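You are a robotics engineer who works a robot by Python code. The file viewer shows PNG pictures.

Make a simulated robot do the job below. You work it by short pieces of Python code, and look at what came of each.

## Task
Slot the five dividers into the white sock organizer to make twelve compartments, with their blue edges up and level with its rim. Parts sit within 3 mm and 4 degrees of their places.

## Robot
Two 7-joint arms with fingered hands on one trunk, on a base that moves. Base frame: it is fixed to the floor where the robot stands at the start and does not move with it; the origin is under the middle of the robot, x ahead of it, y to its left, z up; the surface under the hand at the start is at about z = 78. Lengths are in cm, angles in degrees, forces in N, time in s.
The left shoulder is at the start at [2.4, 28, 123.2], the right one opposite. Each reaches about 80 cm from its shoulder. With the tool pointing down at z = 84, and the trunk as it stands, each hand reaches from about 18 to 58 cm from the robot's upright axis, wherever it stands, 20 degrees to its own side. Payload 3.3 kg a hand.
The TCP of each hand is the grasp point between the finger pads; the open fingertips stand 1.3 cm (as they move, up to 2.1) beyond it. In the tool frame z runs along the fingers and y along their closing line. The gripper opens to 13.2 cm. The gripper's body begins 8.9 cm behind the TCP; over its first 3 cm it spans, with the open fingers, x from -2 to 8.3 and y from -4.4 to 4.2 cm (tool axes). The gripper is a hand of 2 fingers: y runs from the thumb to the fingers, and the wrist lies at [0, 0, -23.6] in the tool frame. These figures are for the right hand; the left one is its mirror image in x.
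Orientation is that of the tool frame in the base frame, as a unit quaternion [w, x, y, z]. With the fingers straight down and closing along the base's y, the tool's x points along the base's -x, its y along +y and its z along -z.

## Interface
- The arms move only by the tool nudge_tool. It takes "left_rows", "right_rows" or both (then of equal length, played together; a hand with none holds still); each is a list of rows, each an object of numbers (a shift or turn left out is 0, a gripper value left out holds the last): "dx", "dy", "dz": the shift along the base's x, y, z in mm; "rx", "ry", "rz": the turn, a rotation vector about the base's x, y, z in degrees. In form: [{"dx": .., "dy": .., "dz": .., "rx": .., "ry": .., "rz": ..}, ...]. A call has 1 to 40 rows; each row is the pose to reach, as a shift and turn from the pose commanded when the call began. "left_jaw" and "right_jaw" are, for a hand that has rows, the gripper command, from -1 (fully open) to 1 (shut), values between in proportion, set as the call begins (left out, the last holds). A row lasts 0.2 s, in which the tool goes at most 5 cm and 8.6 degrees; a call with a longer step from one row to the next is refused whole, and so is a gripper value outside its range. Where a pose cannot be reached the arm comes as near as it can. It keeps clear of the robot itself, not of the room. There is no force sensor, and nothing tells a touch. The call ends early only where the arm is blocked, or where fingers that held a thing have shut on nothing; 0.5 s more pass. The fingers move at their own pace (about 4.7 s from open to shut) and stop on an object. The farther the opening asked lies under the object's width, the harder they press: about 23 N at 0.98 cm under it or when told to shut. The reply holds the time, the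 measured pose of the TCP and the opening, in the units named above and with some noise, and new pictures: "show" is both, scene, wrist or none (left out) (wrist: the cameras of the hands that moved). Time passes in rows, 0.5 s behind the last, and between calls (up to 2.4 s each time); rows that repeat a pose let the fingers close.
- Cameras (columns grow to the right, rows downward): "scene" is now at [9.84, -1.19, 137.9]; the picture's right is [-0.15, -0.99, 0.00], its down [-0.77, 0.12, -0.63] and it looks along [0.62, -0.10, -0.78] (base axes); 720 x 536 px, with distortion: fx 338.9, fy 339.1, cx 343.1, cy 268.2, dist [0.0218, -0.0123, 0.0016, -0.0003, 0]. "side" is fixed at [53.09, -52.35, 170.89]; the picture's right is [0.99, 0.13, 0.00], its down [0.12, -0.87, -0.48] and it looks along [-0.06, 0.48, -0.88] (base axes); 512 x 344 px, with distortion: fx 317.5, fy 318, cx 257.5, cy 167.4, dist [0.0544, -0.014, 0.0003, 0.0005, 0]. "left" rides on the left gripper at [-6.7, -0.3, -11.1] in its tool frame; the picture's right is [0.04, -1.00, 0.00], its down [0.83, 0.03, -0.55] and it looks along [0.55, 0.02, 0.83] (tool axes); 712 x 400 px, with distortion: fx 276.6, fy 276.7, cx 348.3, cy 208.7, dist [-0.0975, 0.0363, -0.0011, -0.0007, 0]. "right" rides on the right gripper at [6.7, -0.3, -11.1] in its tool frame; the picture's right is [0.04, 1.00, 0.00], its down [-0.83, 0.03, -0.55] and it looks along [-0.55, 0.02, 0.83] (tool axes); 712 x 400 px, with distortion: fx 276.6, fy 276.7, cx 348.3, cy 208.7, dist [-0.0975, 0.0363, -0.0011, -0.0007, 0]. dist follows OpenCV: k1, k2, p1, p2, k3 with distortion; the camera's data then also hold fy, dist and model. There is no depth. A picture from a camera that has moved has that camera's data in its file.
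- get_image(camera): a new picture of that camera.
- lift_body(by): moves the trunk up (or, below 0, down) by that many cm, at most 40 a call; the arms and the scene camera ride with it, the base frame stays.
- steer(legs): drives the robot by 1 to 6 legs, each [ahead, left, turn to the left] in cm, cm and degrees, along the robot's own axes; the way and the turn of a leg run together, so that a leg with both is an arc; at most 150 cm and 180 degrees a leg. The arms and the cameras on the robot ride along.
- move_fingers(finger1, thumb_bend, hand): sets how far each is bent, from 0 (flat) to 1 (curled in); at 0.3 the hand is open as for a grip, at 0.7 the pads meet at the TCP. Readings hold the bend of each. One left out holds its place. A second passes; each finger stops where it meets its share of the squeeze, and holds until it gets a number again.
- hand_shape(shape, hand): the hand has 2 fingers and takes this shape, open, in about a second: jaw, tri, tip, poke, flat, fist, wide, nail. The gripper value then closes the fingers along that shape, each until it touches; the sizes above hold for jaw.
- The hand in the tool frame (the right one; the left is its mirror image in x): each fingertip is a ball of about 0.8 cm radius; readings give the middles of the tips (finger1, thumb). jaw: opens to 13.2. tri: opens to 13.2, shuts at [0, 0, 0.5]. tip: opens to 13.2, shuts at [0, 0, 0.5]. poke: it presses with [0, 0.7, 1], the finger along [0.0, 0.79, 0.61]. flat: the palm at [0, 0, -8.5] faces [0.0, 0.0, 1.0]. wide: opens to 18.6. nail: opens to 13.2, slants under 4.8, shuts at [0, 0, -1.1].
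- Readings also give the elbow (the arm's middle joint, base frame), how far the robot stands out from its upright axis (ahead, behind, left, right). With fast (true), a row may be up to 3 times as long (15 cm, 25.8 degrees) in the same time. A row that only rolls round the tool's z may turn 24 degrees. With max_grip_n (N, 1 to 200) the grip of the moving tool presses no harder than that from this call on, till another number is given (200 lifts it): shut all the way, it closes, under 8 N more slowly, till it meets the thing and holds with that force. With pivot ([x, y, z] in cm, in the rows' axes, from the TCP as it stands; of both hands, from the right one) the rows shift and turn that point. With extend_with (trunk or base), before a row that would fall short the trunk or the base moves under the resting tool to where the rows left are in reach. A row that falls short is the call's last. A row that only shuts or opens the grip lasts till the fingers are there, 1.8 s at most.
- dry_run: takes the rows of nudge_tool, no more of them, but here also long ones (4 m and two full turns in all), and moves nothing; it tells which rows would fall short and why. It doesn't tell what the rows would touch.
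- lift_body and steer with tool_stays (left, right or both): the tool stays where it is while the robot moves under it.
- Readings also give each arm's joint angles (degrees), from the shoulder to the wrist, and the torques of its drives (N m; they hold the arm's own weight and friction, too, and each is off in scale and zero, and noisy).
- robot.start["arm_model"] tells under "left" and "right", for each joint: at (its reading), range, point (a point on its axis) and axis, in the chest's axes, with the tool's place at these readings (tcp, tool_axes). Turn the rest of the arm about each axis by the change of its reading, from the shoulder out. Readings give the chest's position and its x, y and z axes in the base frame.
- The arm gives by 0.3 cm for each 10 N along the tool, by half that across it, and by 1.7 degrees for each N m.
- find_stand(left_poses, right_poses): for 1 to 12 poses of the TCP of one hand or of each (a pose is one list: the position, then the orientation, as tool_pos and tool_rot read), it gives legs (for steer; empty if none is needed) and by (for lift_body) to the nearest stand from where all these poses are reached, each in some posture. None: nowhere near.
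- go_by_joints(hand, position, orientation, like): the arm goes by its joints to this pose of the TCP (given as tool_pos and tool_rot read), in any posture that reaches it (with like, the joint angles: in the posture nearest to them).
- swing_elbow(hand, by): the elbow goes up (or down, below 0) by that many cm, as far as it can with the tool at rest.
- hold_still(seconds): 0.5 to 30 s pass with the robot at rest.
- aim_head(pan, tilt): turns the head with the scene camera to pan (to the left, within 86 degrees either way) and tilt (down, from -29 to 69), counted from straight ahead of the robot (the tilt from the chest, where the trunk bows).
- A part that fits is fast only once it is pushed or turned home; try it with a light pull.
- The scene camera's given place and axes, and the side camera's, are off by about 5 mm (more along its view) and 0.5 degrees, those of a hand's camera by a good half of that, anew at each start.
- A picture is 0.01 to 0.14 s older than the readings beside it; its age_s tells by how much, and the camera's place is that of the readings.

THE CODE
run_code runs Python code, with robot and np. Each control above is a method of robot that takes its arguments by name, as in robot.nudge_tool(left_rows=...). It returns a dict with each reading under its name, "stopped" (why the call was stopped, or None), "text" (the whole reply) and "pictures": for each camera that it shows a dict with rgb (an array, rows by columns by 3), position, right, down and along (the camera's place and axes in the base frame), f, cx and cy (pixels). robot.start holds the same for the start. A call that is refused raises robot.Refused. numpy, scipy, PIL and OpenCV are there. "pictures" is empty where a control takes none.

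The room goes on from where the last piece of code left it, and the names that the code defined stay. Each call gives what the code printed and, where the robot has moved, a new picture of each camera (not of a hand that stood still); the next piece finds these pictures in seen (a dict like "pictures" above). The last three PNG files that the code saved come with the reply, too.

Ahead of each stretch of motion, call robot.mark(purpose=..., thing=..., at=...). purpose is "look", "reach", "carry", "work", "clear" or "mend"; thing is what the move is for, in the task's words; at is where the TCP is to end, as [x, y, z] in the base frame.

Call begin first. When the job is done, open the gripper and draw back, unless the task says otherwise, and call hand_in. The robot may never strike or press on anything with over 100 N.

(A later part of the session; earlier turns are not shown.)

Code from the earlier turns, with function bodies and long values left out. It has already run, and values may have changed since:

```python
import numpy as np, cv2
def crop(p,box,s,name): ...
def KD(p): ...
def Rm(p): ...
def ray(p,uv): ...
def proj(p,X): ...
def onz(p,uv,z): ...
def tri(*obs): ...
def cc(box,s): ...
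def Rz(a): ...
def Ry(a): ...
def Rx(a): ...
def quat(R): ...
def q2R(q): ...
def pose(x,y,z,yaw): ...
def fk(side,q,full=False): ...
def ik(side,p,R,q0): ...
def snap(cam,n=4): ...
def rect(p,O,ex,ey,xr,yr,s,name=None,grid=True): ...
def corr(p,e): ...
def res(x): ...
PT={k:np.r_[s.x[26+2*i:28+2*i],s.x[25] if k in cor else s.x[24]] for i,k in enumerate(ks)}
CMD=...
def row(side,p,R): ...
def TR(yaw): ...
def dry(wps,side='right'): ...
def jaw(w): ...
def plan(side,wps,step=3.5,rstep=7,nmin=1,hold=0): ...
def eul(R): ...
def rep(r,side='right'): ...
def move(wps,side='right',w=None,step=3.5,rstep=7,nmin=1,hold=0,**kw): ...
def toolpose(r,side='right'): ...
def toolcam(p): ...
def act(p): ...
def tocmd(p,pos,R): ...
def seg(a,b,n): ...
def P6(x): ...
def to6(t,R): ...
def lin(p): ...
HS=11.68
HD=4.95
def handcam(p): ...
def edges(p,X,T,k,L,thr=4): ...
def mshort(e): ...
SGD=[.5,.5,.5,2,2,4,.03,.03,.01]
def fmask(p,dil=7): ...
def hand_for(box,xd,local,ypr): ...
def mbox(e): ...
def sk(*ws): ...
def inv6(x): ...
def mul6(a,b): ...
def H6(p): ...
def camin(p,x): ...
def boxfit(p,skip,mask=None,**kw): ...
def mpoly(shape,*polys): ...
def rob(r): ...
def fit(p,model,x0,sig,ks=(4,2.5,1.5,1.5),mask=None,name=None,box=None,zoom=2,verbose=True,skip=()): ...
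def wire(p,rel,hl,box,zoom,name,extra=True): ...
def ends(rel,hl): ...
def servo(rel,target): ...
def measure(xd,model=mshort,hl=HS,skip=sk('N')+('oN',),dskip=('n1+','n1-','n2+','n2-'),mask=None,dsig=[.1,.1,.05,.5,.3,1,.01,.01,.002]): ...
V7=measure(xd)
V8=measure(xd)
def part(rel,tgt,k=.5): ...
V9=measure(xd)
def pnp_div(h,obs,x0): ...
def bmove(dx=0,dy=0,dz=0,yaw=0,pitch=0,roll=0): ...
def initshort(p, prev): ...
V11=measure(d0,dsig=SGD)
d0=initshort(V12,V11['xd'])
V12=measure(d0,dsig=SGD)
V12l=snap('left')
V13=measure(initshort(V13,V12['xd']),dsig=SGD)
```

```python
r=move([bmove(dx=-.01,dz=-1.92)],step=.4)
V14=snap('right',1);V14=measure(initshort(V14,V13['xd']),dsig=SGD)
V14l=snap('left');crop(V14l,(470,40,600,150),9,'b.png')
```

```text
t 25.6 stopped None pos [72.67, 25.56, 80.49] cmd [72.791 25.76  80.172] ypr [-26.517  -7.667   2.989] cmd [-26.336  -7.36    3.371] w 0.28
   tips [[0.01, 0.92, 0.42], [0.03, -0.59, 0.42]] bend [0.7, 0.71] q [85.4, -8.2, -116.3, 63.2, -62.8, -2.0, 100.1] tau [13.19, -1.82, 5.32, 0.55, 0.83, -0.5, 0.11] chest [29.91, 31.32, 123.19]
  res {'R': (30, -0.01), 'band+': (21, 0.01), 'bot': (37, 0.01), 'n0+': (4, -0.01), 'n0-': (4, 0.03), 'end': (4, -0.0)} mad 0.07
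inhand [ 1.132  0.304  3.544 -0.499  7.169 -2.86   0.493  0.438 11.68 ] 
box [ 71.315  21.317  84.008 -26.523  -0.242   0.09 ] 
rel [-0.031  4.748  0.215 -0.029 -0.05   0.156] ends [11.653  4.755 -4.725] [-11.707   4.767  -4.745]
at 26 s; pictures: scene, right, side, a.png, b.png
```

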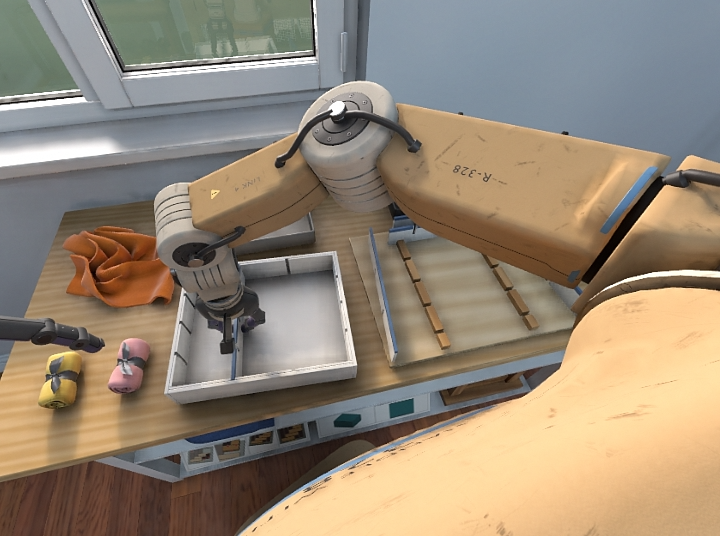

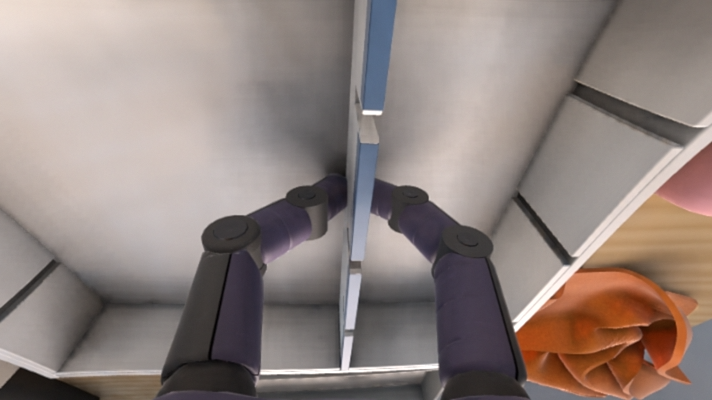

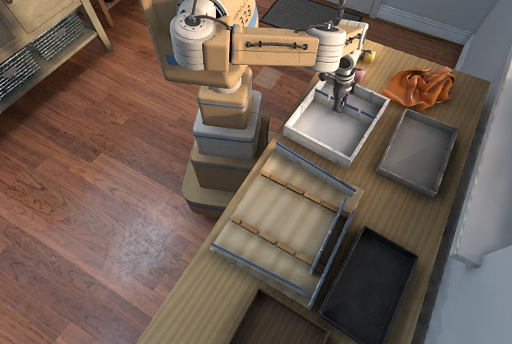

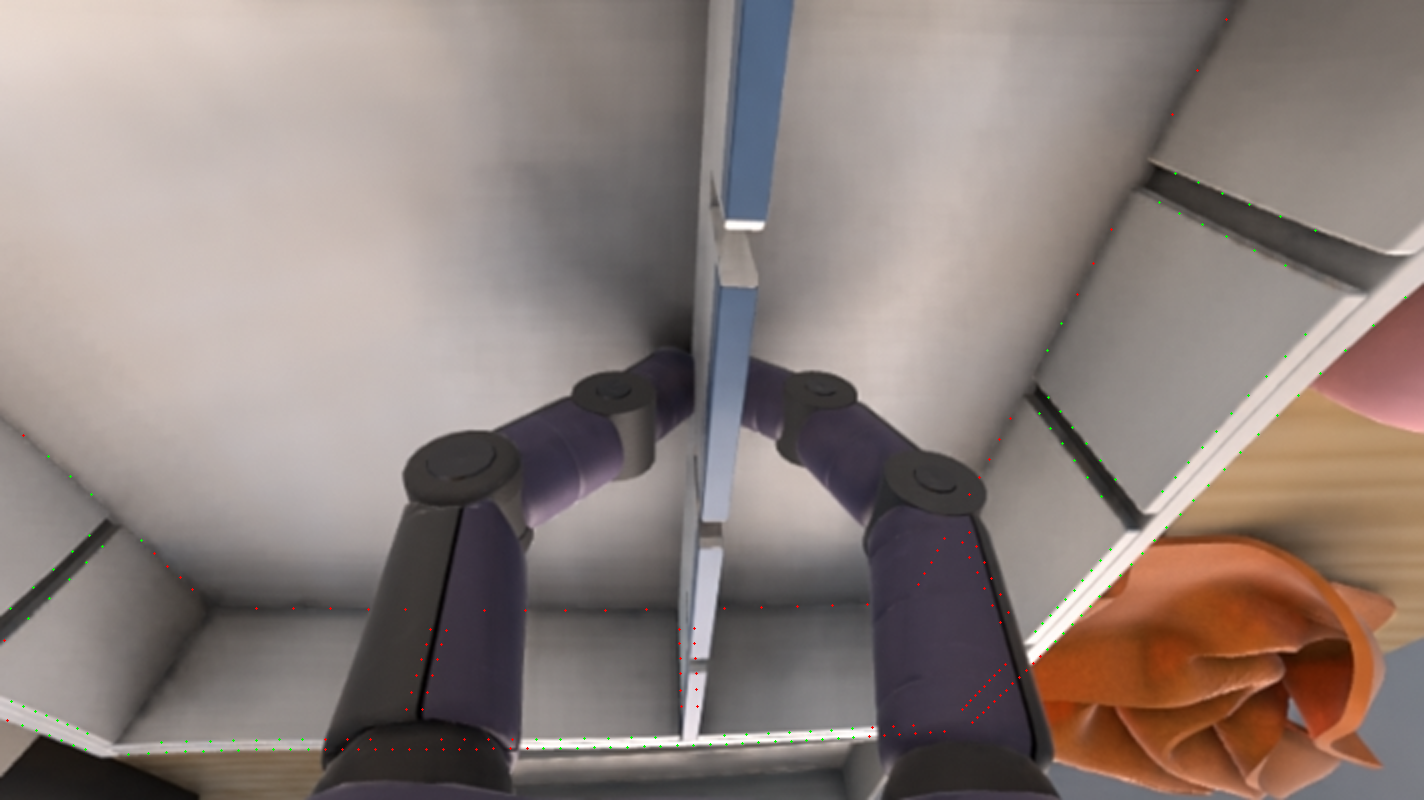

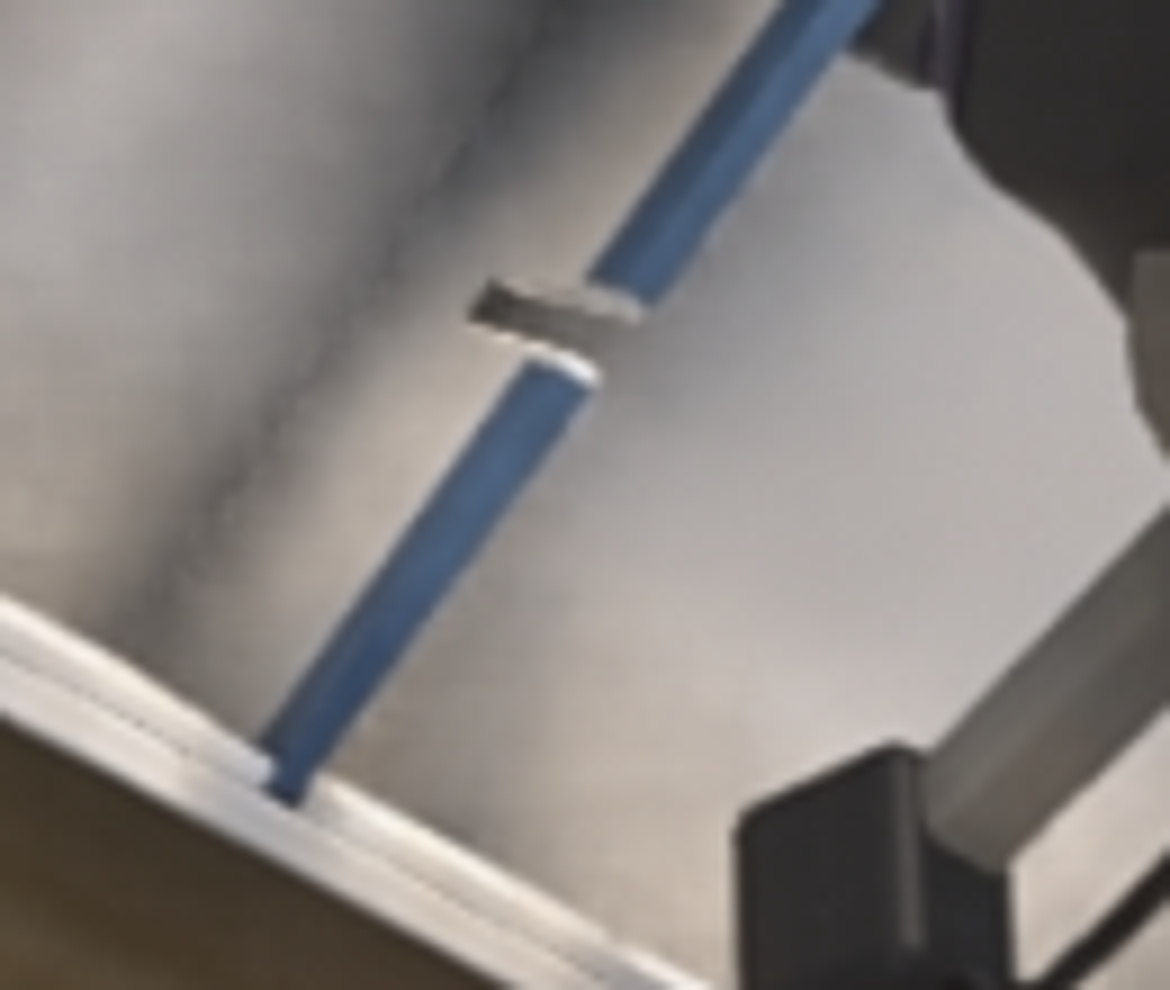

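```python
robot.mark(purpose='clear',thing='first short divider',at=[72.8,25.8,87.0])
r=move([bmove(dz=0.0)],w=1.3)
S2=np.array([69.2,-21.95,84.05]);su=Rz(67.5)[:,0];sv=Rz(67.5)[:,1]
g=S2-1.0*su+.2*sv
robot.mark(purpose='reach',thing='second short divider',at=[float(g[0]),float(g[1]),83.5])
p,R=CMD['right']
r=move([(p+[0,0,3],R),(p+[0,0,6.3],R),([71,4,89],TR(20)),([g[0],g[1],86.2],TR(67.5))],step=3.2)
V15=snap('right');V15s=snap('scene')
d=fit(handcam(V15),mshort,np.r_[mul6(inv6(H6(V15)),np.r_[S2,67.5,0,0]),.5,.46,HS],[.5,.5,.5,2,.5,.1,.03,.01,.01],ks=(7,4,2,1.5),skip=('bot',),name='a.png');print(d,mul6(H6(V15),d))
crop(V15s,(155,240,375,410),6,'b.png')
```

```text
t 26.8 stopped None pos [72.57, 25.67, 80.51] cmd [72.791 25.76  80.172] ypr [-26.53   -7.614   3.214] cmd [-26.336  -7.36    3.371] w 1.04
   tips [[-0.05, 1.24, 0.38], [-0.06, -0.98, 0.31]] bend [0.68, 0.68] q [85.3, -8.3, -116.3, 63.2, -62.6, -2.1, 100.1] tau [12.99, -0.54, 4.69, 0.69, 0.0, -0.04, 0.07] chest [29.93, 31.36, 123.19]
t 32.8 stopped None pos [68.47, -22.91, 86.26] cmd [ 68.633 -22.797  86.2  ] ypr [67.158 -0.191 -0.127] cmd [67.5  0.   0. ] w 1.35
   tips [[0.0, 1.4, 0.48], [0.04, -1.52, 0.36]] bend [0.66, 0.66] q [101.3, 56.9, -127.5, 68.6, -64.2, 15.3, -54.2] tau [10.6, -2.79, 5.36, -0.11, 0.13, -0.32, 0.08] chest [29.97, 30.99, 122.9]
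  res {'R': (26, -0.31), 'band+': (20, 0.19), 'n0+': (1, -0.31), 'n0-': (2, 0.18), 'n1+': (2, -0.05), 'n1-': (1, -0.17), 'n2+': (3, 0.27), 'n2-': (2, -0.26), 'end': (1, -0.09)} mad 0.25
[ 1.076 -0.35  -2.333  0.423 -0.136  0.36   0.01   0.459 11.681] [ 69.193 -22.027  83.988  67.671  -0.214   0.073]
at 33 s; pictures: scene, right, side, a.png, b.png
```

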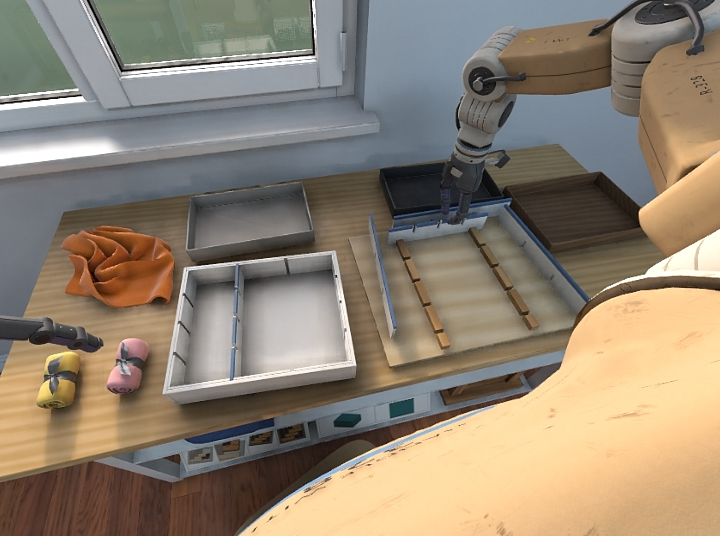

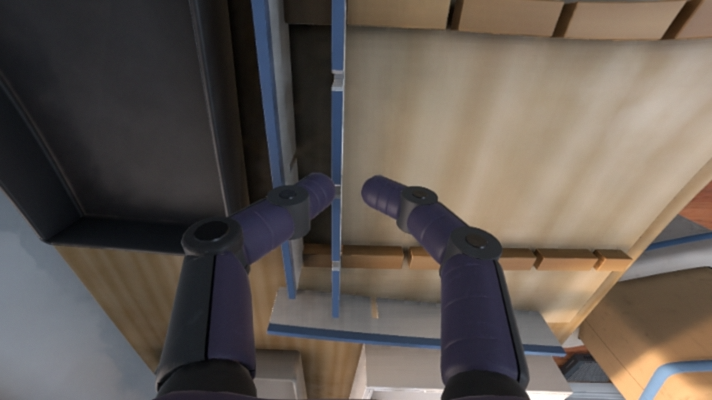

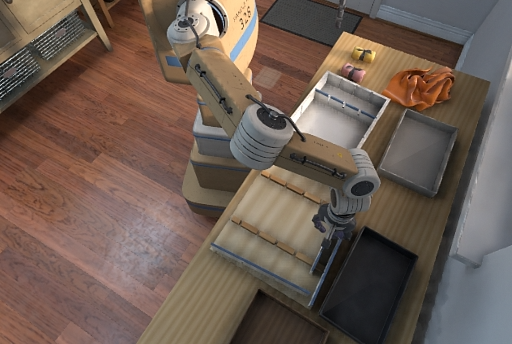

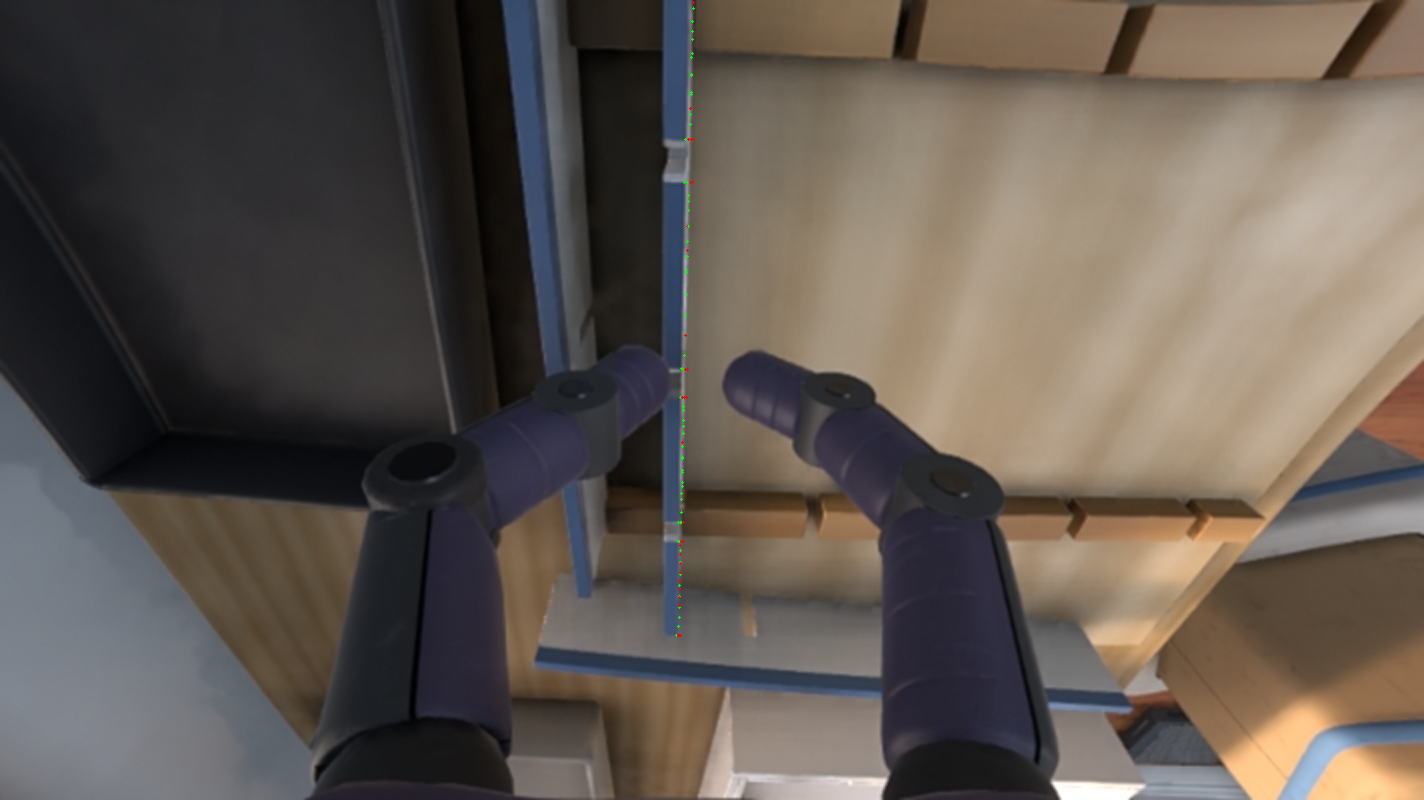

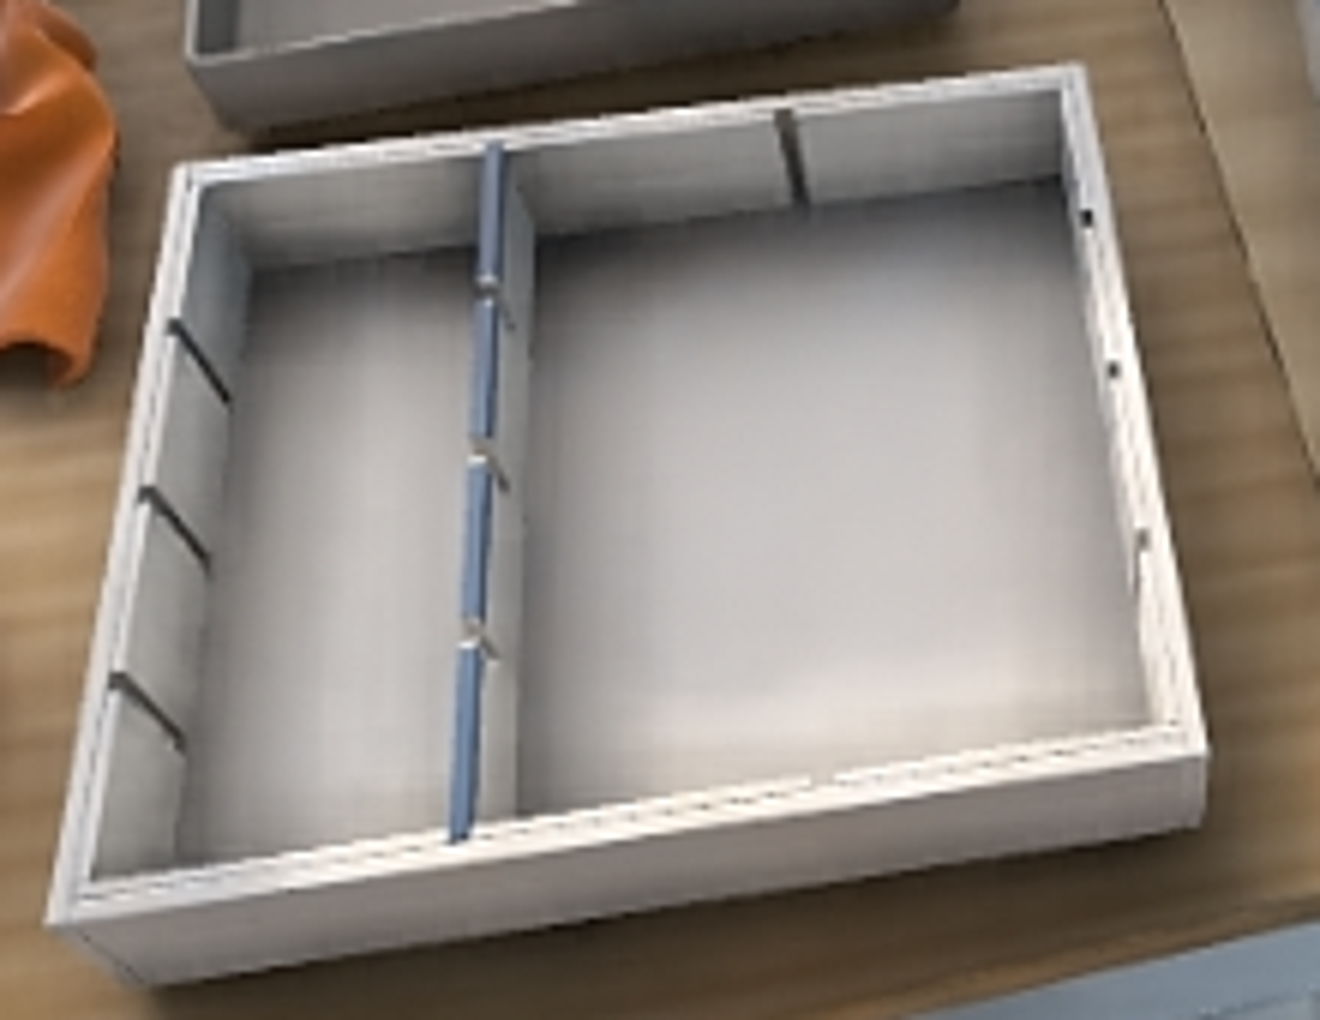

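```python
crop(V15s,(345,190,600,380),6,'b.png')
for uv in ((268,331),(564,355)): print(onz(V15,uv,84.0))
print(PT['L far'],PT['L near'])
rect(handcam(V15),[0,0,-2.33],[1,0,0],[0,-1,0],(-8,16),(-3,7),60,'a.png')
```

```text
[ 80.145 -11.341  84.   ]
[55.233  3.053 84.   ]
[76.963 -8.425 83.75 ] [51.686  5.738 83.75 ]
at 33 s; pictures: b.png, a.png
```

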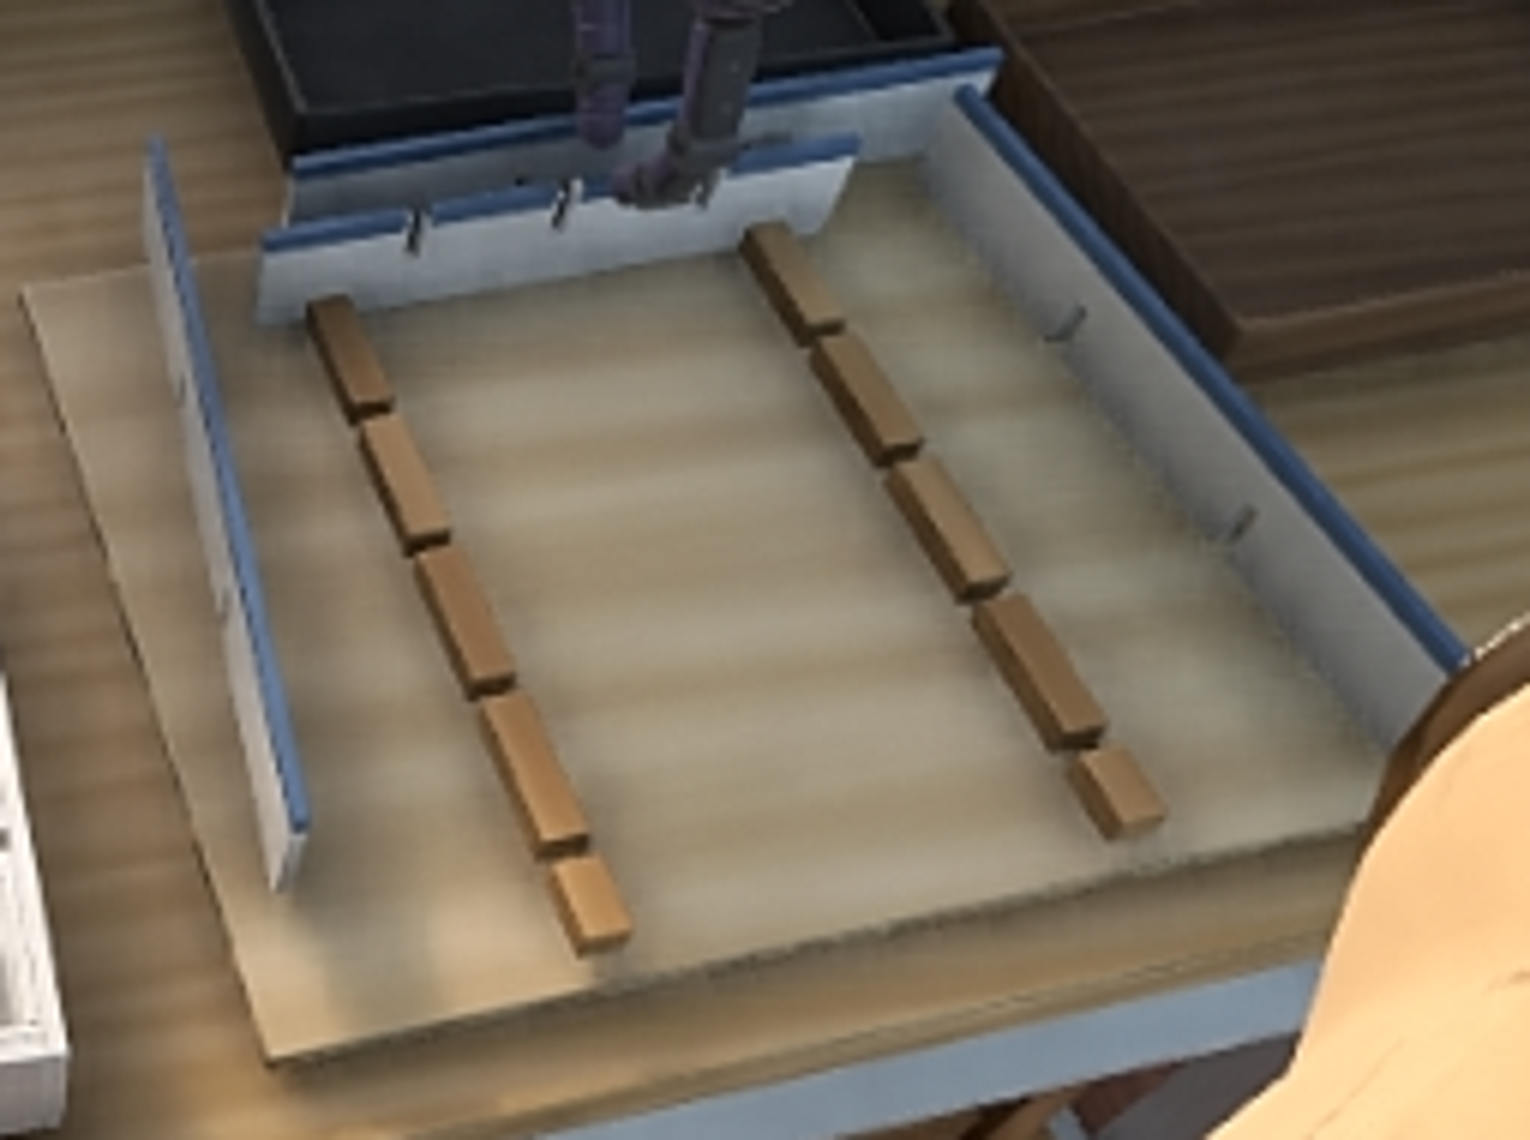

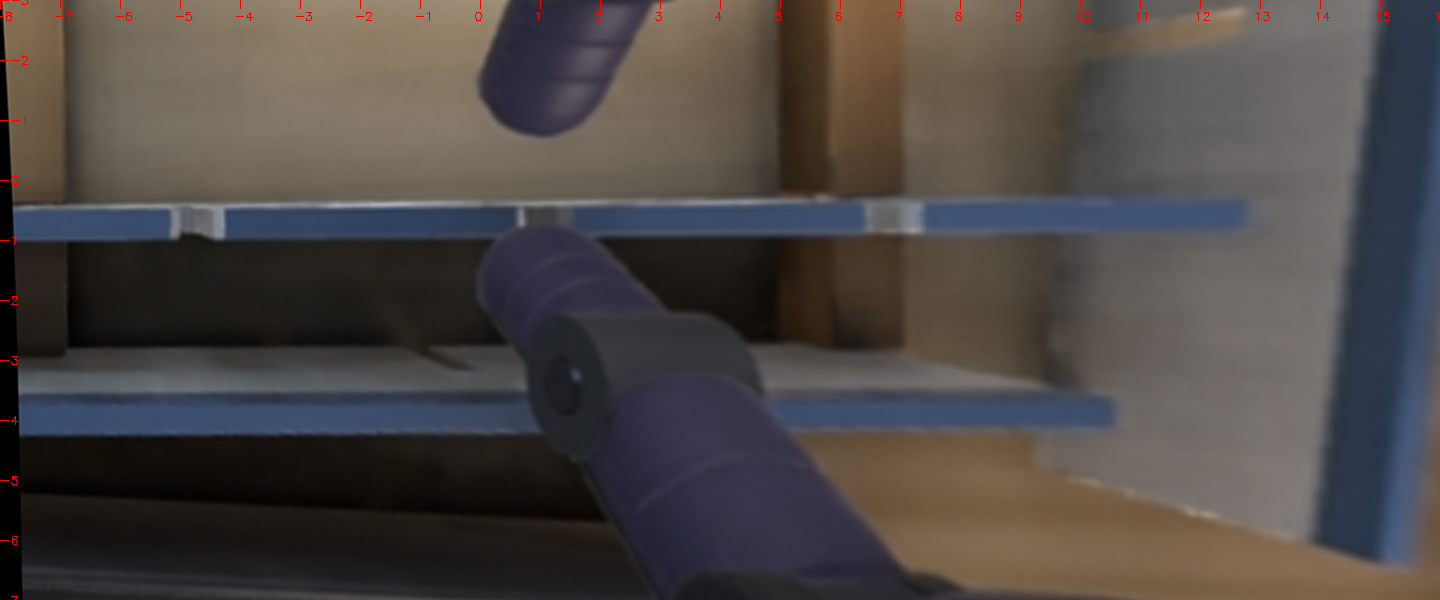

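```python
def hmove(dx=0,dy=0,dz=0,yaw=0,pitch=0,roll=0):
    p,R=CMD['right'];Rb=Rz(eul(R)[0]);return p+Rb@[dx,dy,dz],Rb@Rz(yaw)@Ry(pitch)@Rx(roll)@Rb.T@R
r=move([hmove(dx=.12,dy=-.5,dz=-.8,yaw=.35)],step=.5)
V16=snap('right');rect(handcam(V16),[0,0,-1.53],[1,0,0],[0,-1,0],(-8,16),(-3,7),60,'a.png')
```

```text
t 33.5 stopped None pos [69.06, -23.0, 85.57] cmd [ 69.14  -22.878  85.4  ] ypr [67.666 -0.254 -0.032] cmd [67.85  0.    0.  ] w 1.35
   tips [[0.0, 1.4, 0.48], [0.04, -1.52, 0.36]] bend [0.66, 0.66] q [99.3, 55.1, -127.8, 65.3, -62.8, 16.8, -55.4] tau [11.37, -1.79, 4.69, -0.13, 0.2, -0.29, 0.05] chest [29.99, 30.99, 122.9]
at 34 s; pictures: scene, right, side, a.png
```

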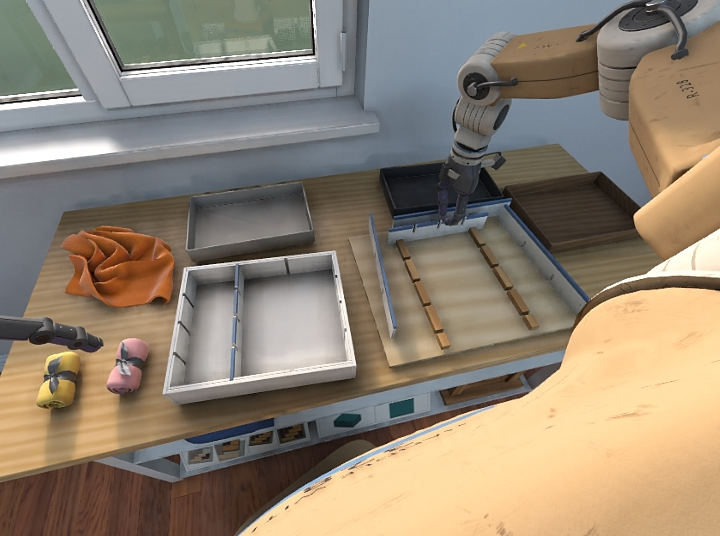

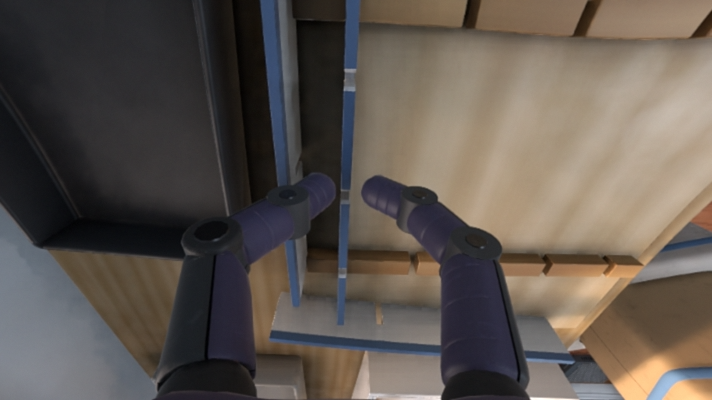

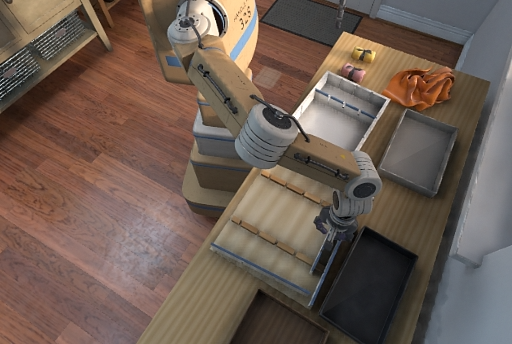

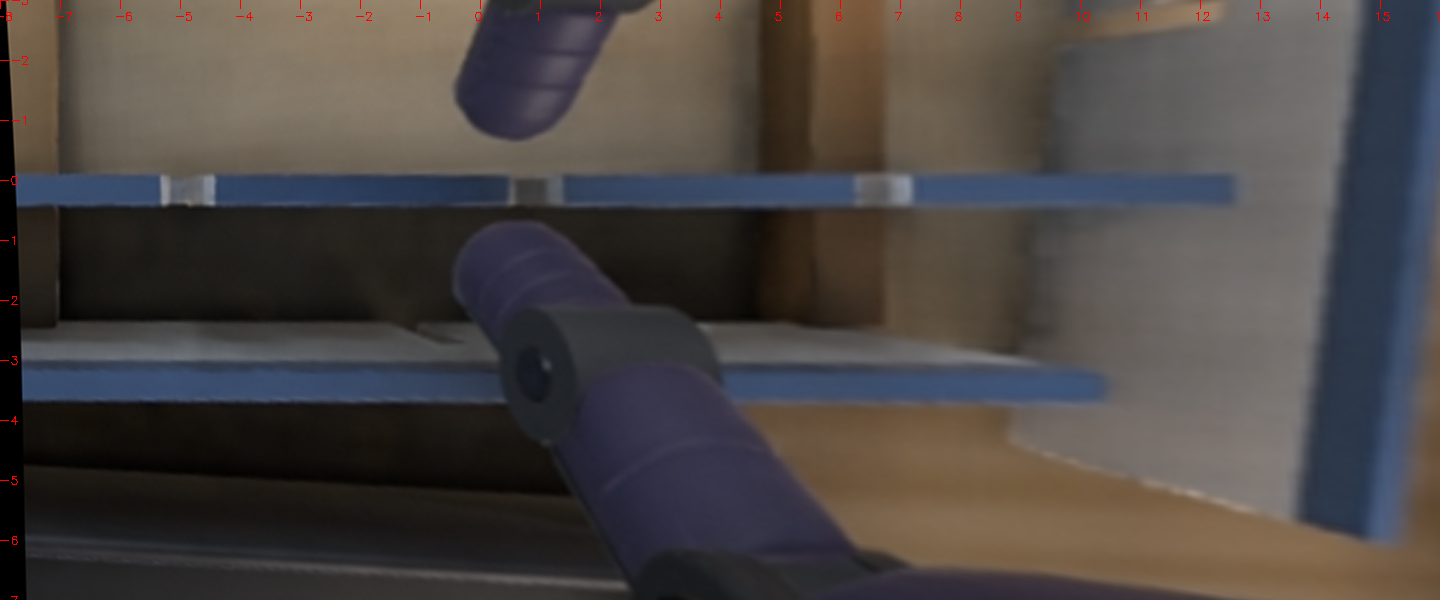

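```python
r=move([hmove(dz=-2.15)],step=.6)
V17=snap('right');rect(handcam(V17),[0,0,.62],[1,0,0],[0,-1,0],(-8,16),(-3,7),60,'a.png')
```

```text
t 34.8 stopped None pos [68.91, -23.15, 83.35] cmd [ 69.14  -22.878  83.25 ] ypr [67.666 -0.254 -0.032] cmd [67.85  0.    0.  ] w 1.35
   tips [[0.0, 1.4, 0.48], [0.04, -1.52, 0.36]] bend [0.66, 0.66] q [95.4, 54.3, -127.4, 63.6, -59.6, 16.7, -55.0] tau [11.11, -0.92, 4.54, -0.19, 0.26, -0.29, 0.03] chest [29.98, 31.0, 122.91]
at 35 s; pictures: scene, right, side, a.png
```

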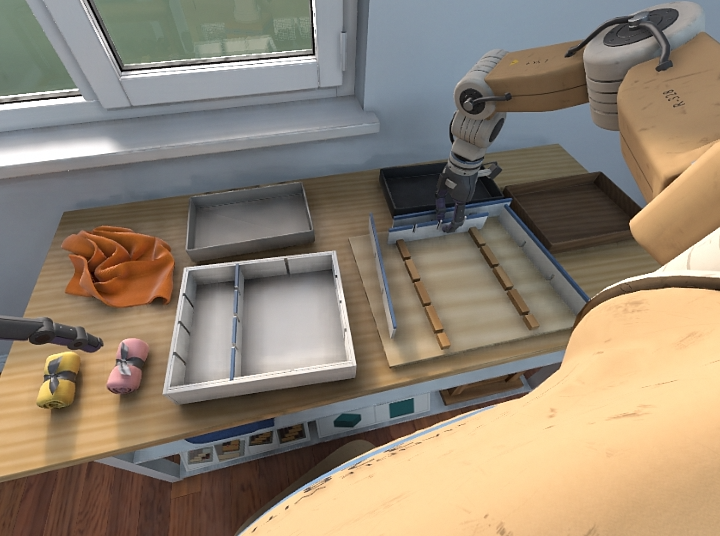

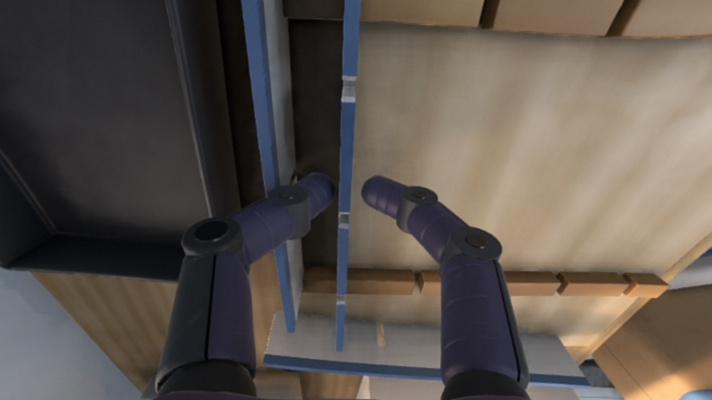

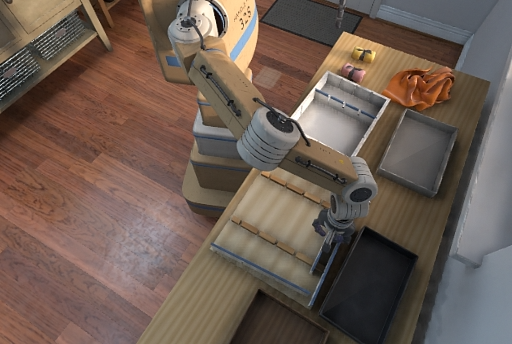

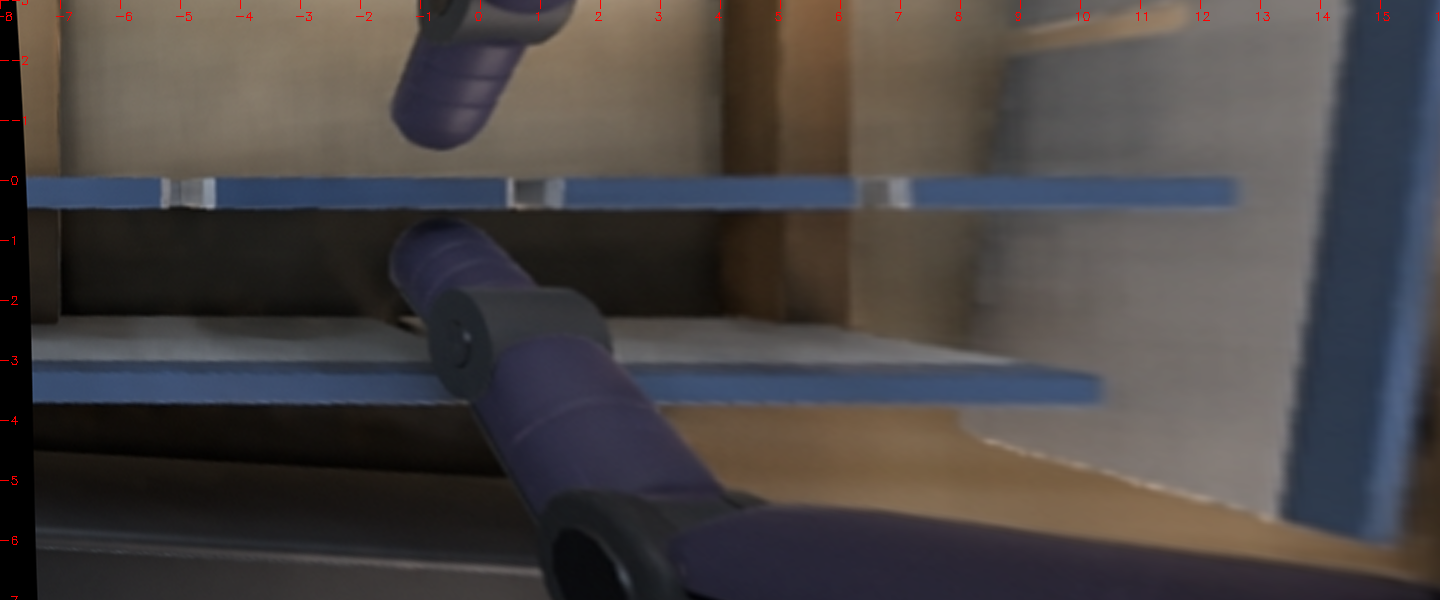

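```python
r=move([hmove(dy=-.24)],w=0,nmin=3,hold=2)
V18=snap('right');rect(handcam(V18),[0,0,.62],[1,0,0],[0,-1,0],(-8,16),(-3,7),60,'b.png')
SGD=[.5,.5,.5,2,2,4,.01,.004,.002]
xd=fit(handcam(V18),mshort,[.9,.2,.68,0,0,-2.5,.505,.46,HS],SGD,ks=(3,2,1.5,1.5),name='a.png',box=(310,0,400,400),zoom=4);print(xd)
```

```text
t 36.5 stopped None pos [69.2, -23.17, 83.42] cmd [ 69.363 -22.968  83.25 ] ypr [67.666 -0.254 -0.032] cmd [67.85  0.    0.  ] w 0.41
   tips [[-0.01, 0.68, 0.36], [0.01, -0.83, 0.24]] bend [0.71, 0.69] q [95.2, 53.8, -127.5, 62.7, -59.6, 17.2, -55.4] tau [11.89, -1.55, 4.65, -0.85, 0.3, -0.37, 0.08] chest [29.97, 31.0, 122.9]
  res {'R': (29, -0.07), 'band+': (26, 0.21), 'bot': (40, -0.05), 'n0+': (4, -0.04), 'n0-': (4, 0.13), 'n1+': (4, -0.07), 'n1-': (4, -0.24), 'n2+': (4, 0.23), 'n2-': (4, 0.06), 'end': (4, -0.1)} mad 0.14
[ 0.938 -0.028  0.747 -0.007  0.488 -1.342  0.463  0.459 11.68 ]
at 37 s; pictures: scene, right, side, b.png, a.png
```

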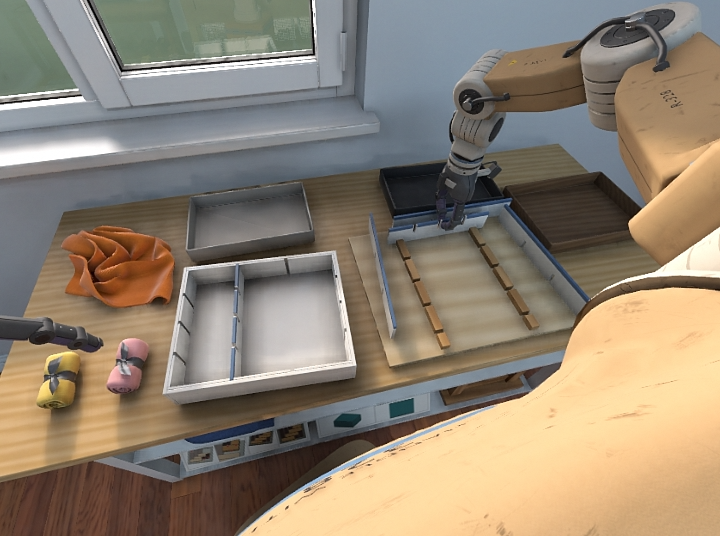

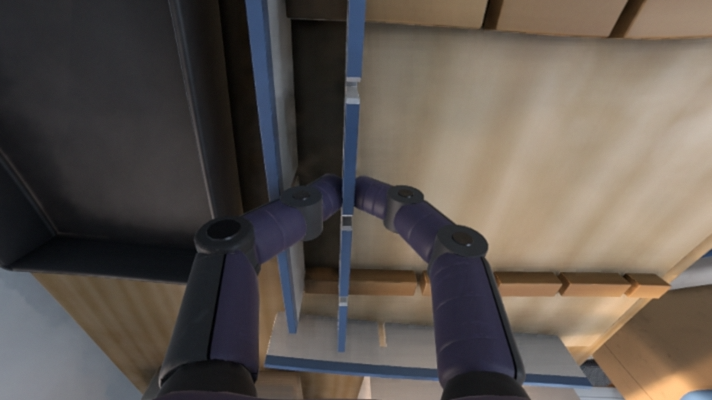

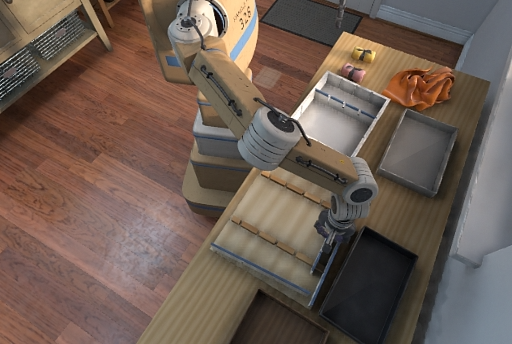

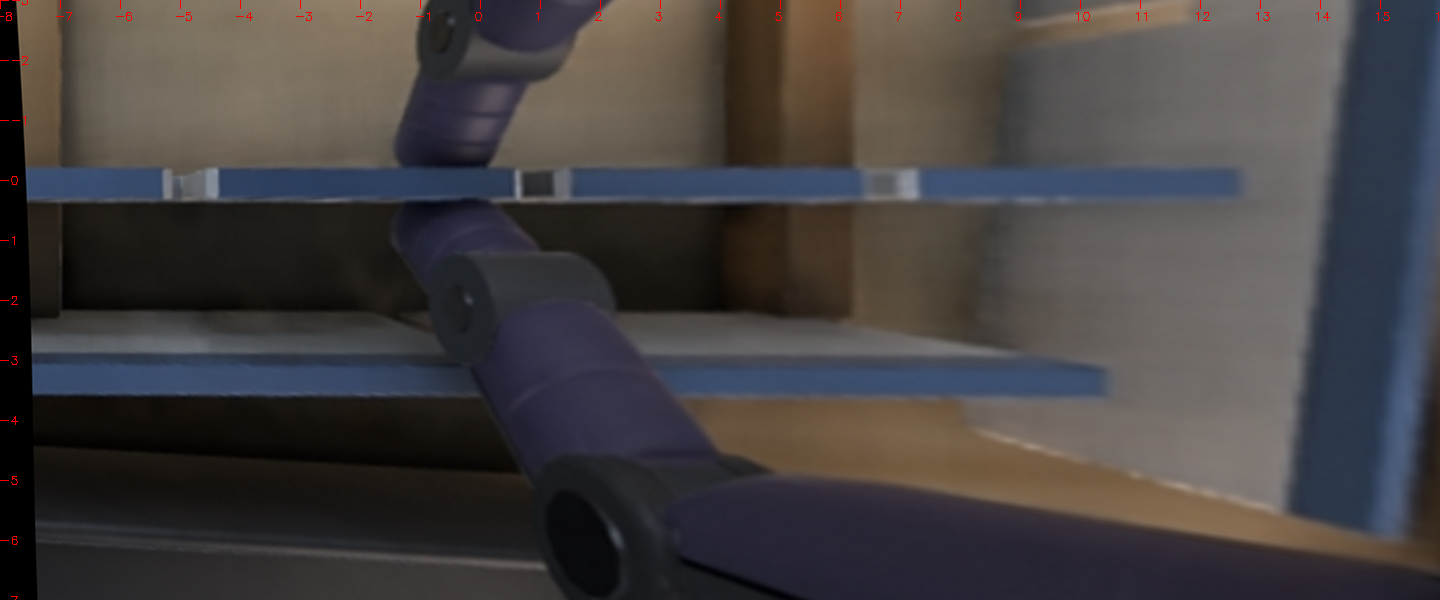

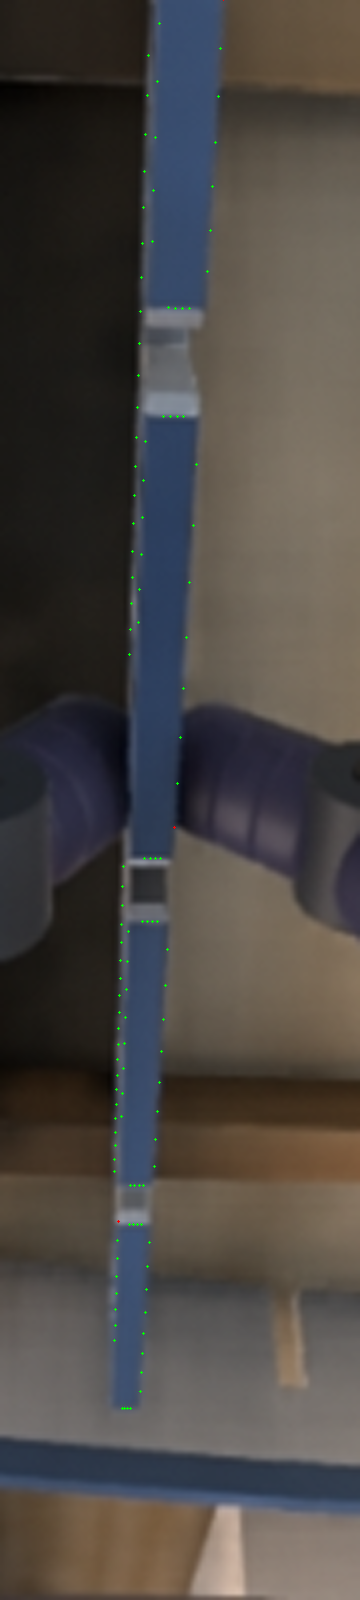

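```python
cm=[([72.595,25.526,87.606,-26.519,-.452,4.932],V7),([72.615,25.718,87.461,-26.295,-.049,4.761],V8),([72.579,25.734,86.958,-26.453,-.089,4.656],V9)]
BOXC=np.mean([mul6(c,v['xbox']) for c,v in cm],0);print(BOXC)
BOX=np.array([71.33,21.23,84.02,-26.46,-.2,.07])
xd=np.array([.94,-.05,.72,0,.3,-1.0,.505,.46,HS])
tg=hand_for(BOXC,xd,[0,-4.795,HD+.9],[0,0,0]);print(tg[0],eul(tg[1]))
p,R=CMD['right']
wps=[(p+[0,0,2],R),(p+[-.3,.1,7.2],R),([68.5,-2,91.3],TR(20)),tg];print(dry(wps))
robot.mark(purpose='carry',thing='second short divider',at=[float(tg[0][0]),float(tg[0][1]),83.2])
r=move([(p+[0,0,2],R),(p+[-.2,.1,7.0],R)],step=1.6)
r=move([([68.5,-2,91.3],TR(20)),tg])
V19=measure(xd,dsig=SGD);V19l=snap('left');V19s=snap('scene')
crop(V19,(320,0,390,370),4,'b.png')
```

```text
[ 71.363  21.216  83.822 -26.525  -0.27    0.175]
[68.383 17.396 88.929] [-26.532  -0.57    1.175]
every row is in reach
t 38.0 stopped None pos [68.95, -23.02, 90.34] cmd [ 69.163 -22.868  90.25 ] ypr [67.667 -0.285 -0.191] cmd [67.85  0.    0.  ] w 0.41
   tips [[-0.01, 0.68, 0.36], [0.01, -0.83, 0.24]] bend [0.71, 0.69] q [107.1, 56.9, -126.8, 68.1, -70.9, 16.6, -56.8] tau [11.49, -3.82, 4.95, -0.47, 0.08, -0.14, 0.03] chest [29.97, 30.99, 122.9]
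t 42.1 stopped None pos [68.27, 17.2, 89.13] cmd [68.383 17.396 88.929] ypr [-26.382  -0.52    1.3  ] cmd [-26.532  -0.57    1.175] w 0.41
   tips [[-0.01, 0.68, 0.36], [0.01, -0.83, 0.24]] bend [0.71, 0.69] q [97.8, 13.6, -108.7, 94.3, -71.3, 4.3, 106.6] tau [13.19, -0.77, 5.73, 0.53, 0.24, -0.1, 0.04] chest [29.97, 31.25, 123.03]
  res {'R': (29, 0.03), 'band+': (19, -0.06), 'bot': (39, -0.05), 'n0+': (4, -0.17), 'n0-': (4, 0.21), 'end': (4, -0.02)} mad 0.16
inhand [ 0.933 -0.047  0.789  0.006  0.833 -0.138  0.526  0.454 11.68 ] 
box [ 71.326  21.265  84.107 -26.437  -0.181   0.1  ] 
rel [-0.024 -4.833  5.887  0.01   0.588  1.097] ends [11.605 -4.736  0.818] [-11.754  -4.74    1.058]
at 42 s; pictures: scene, right, side, a.png, b.png
```

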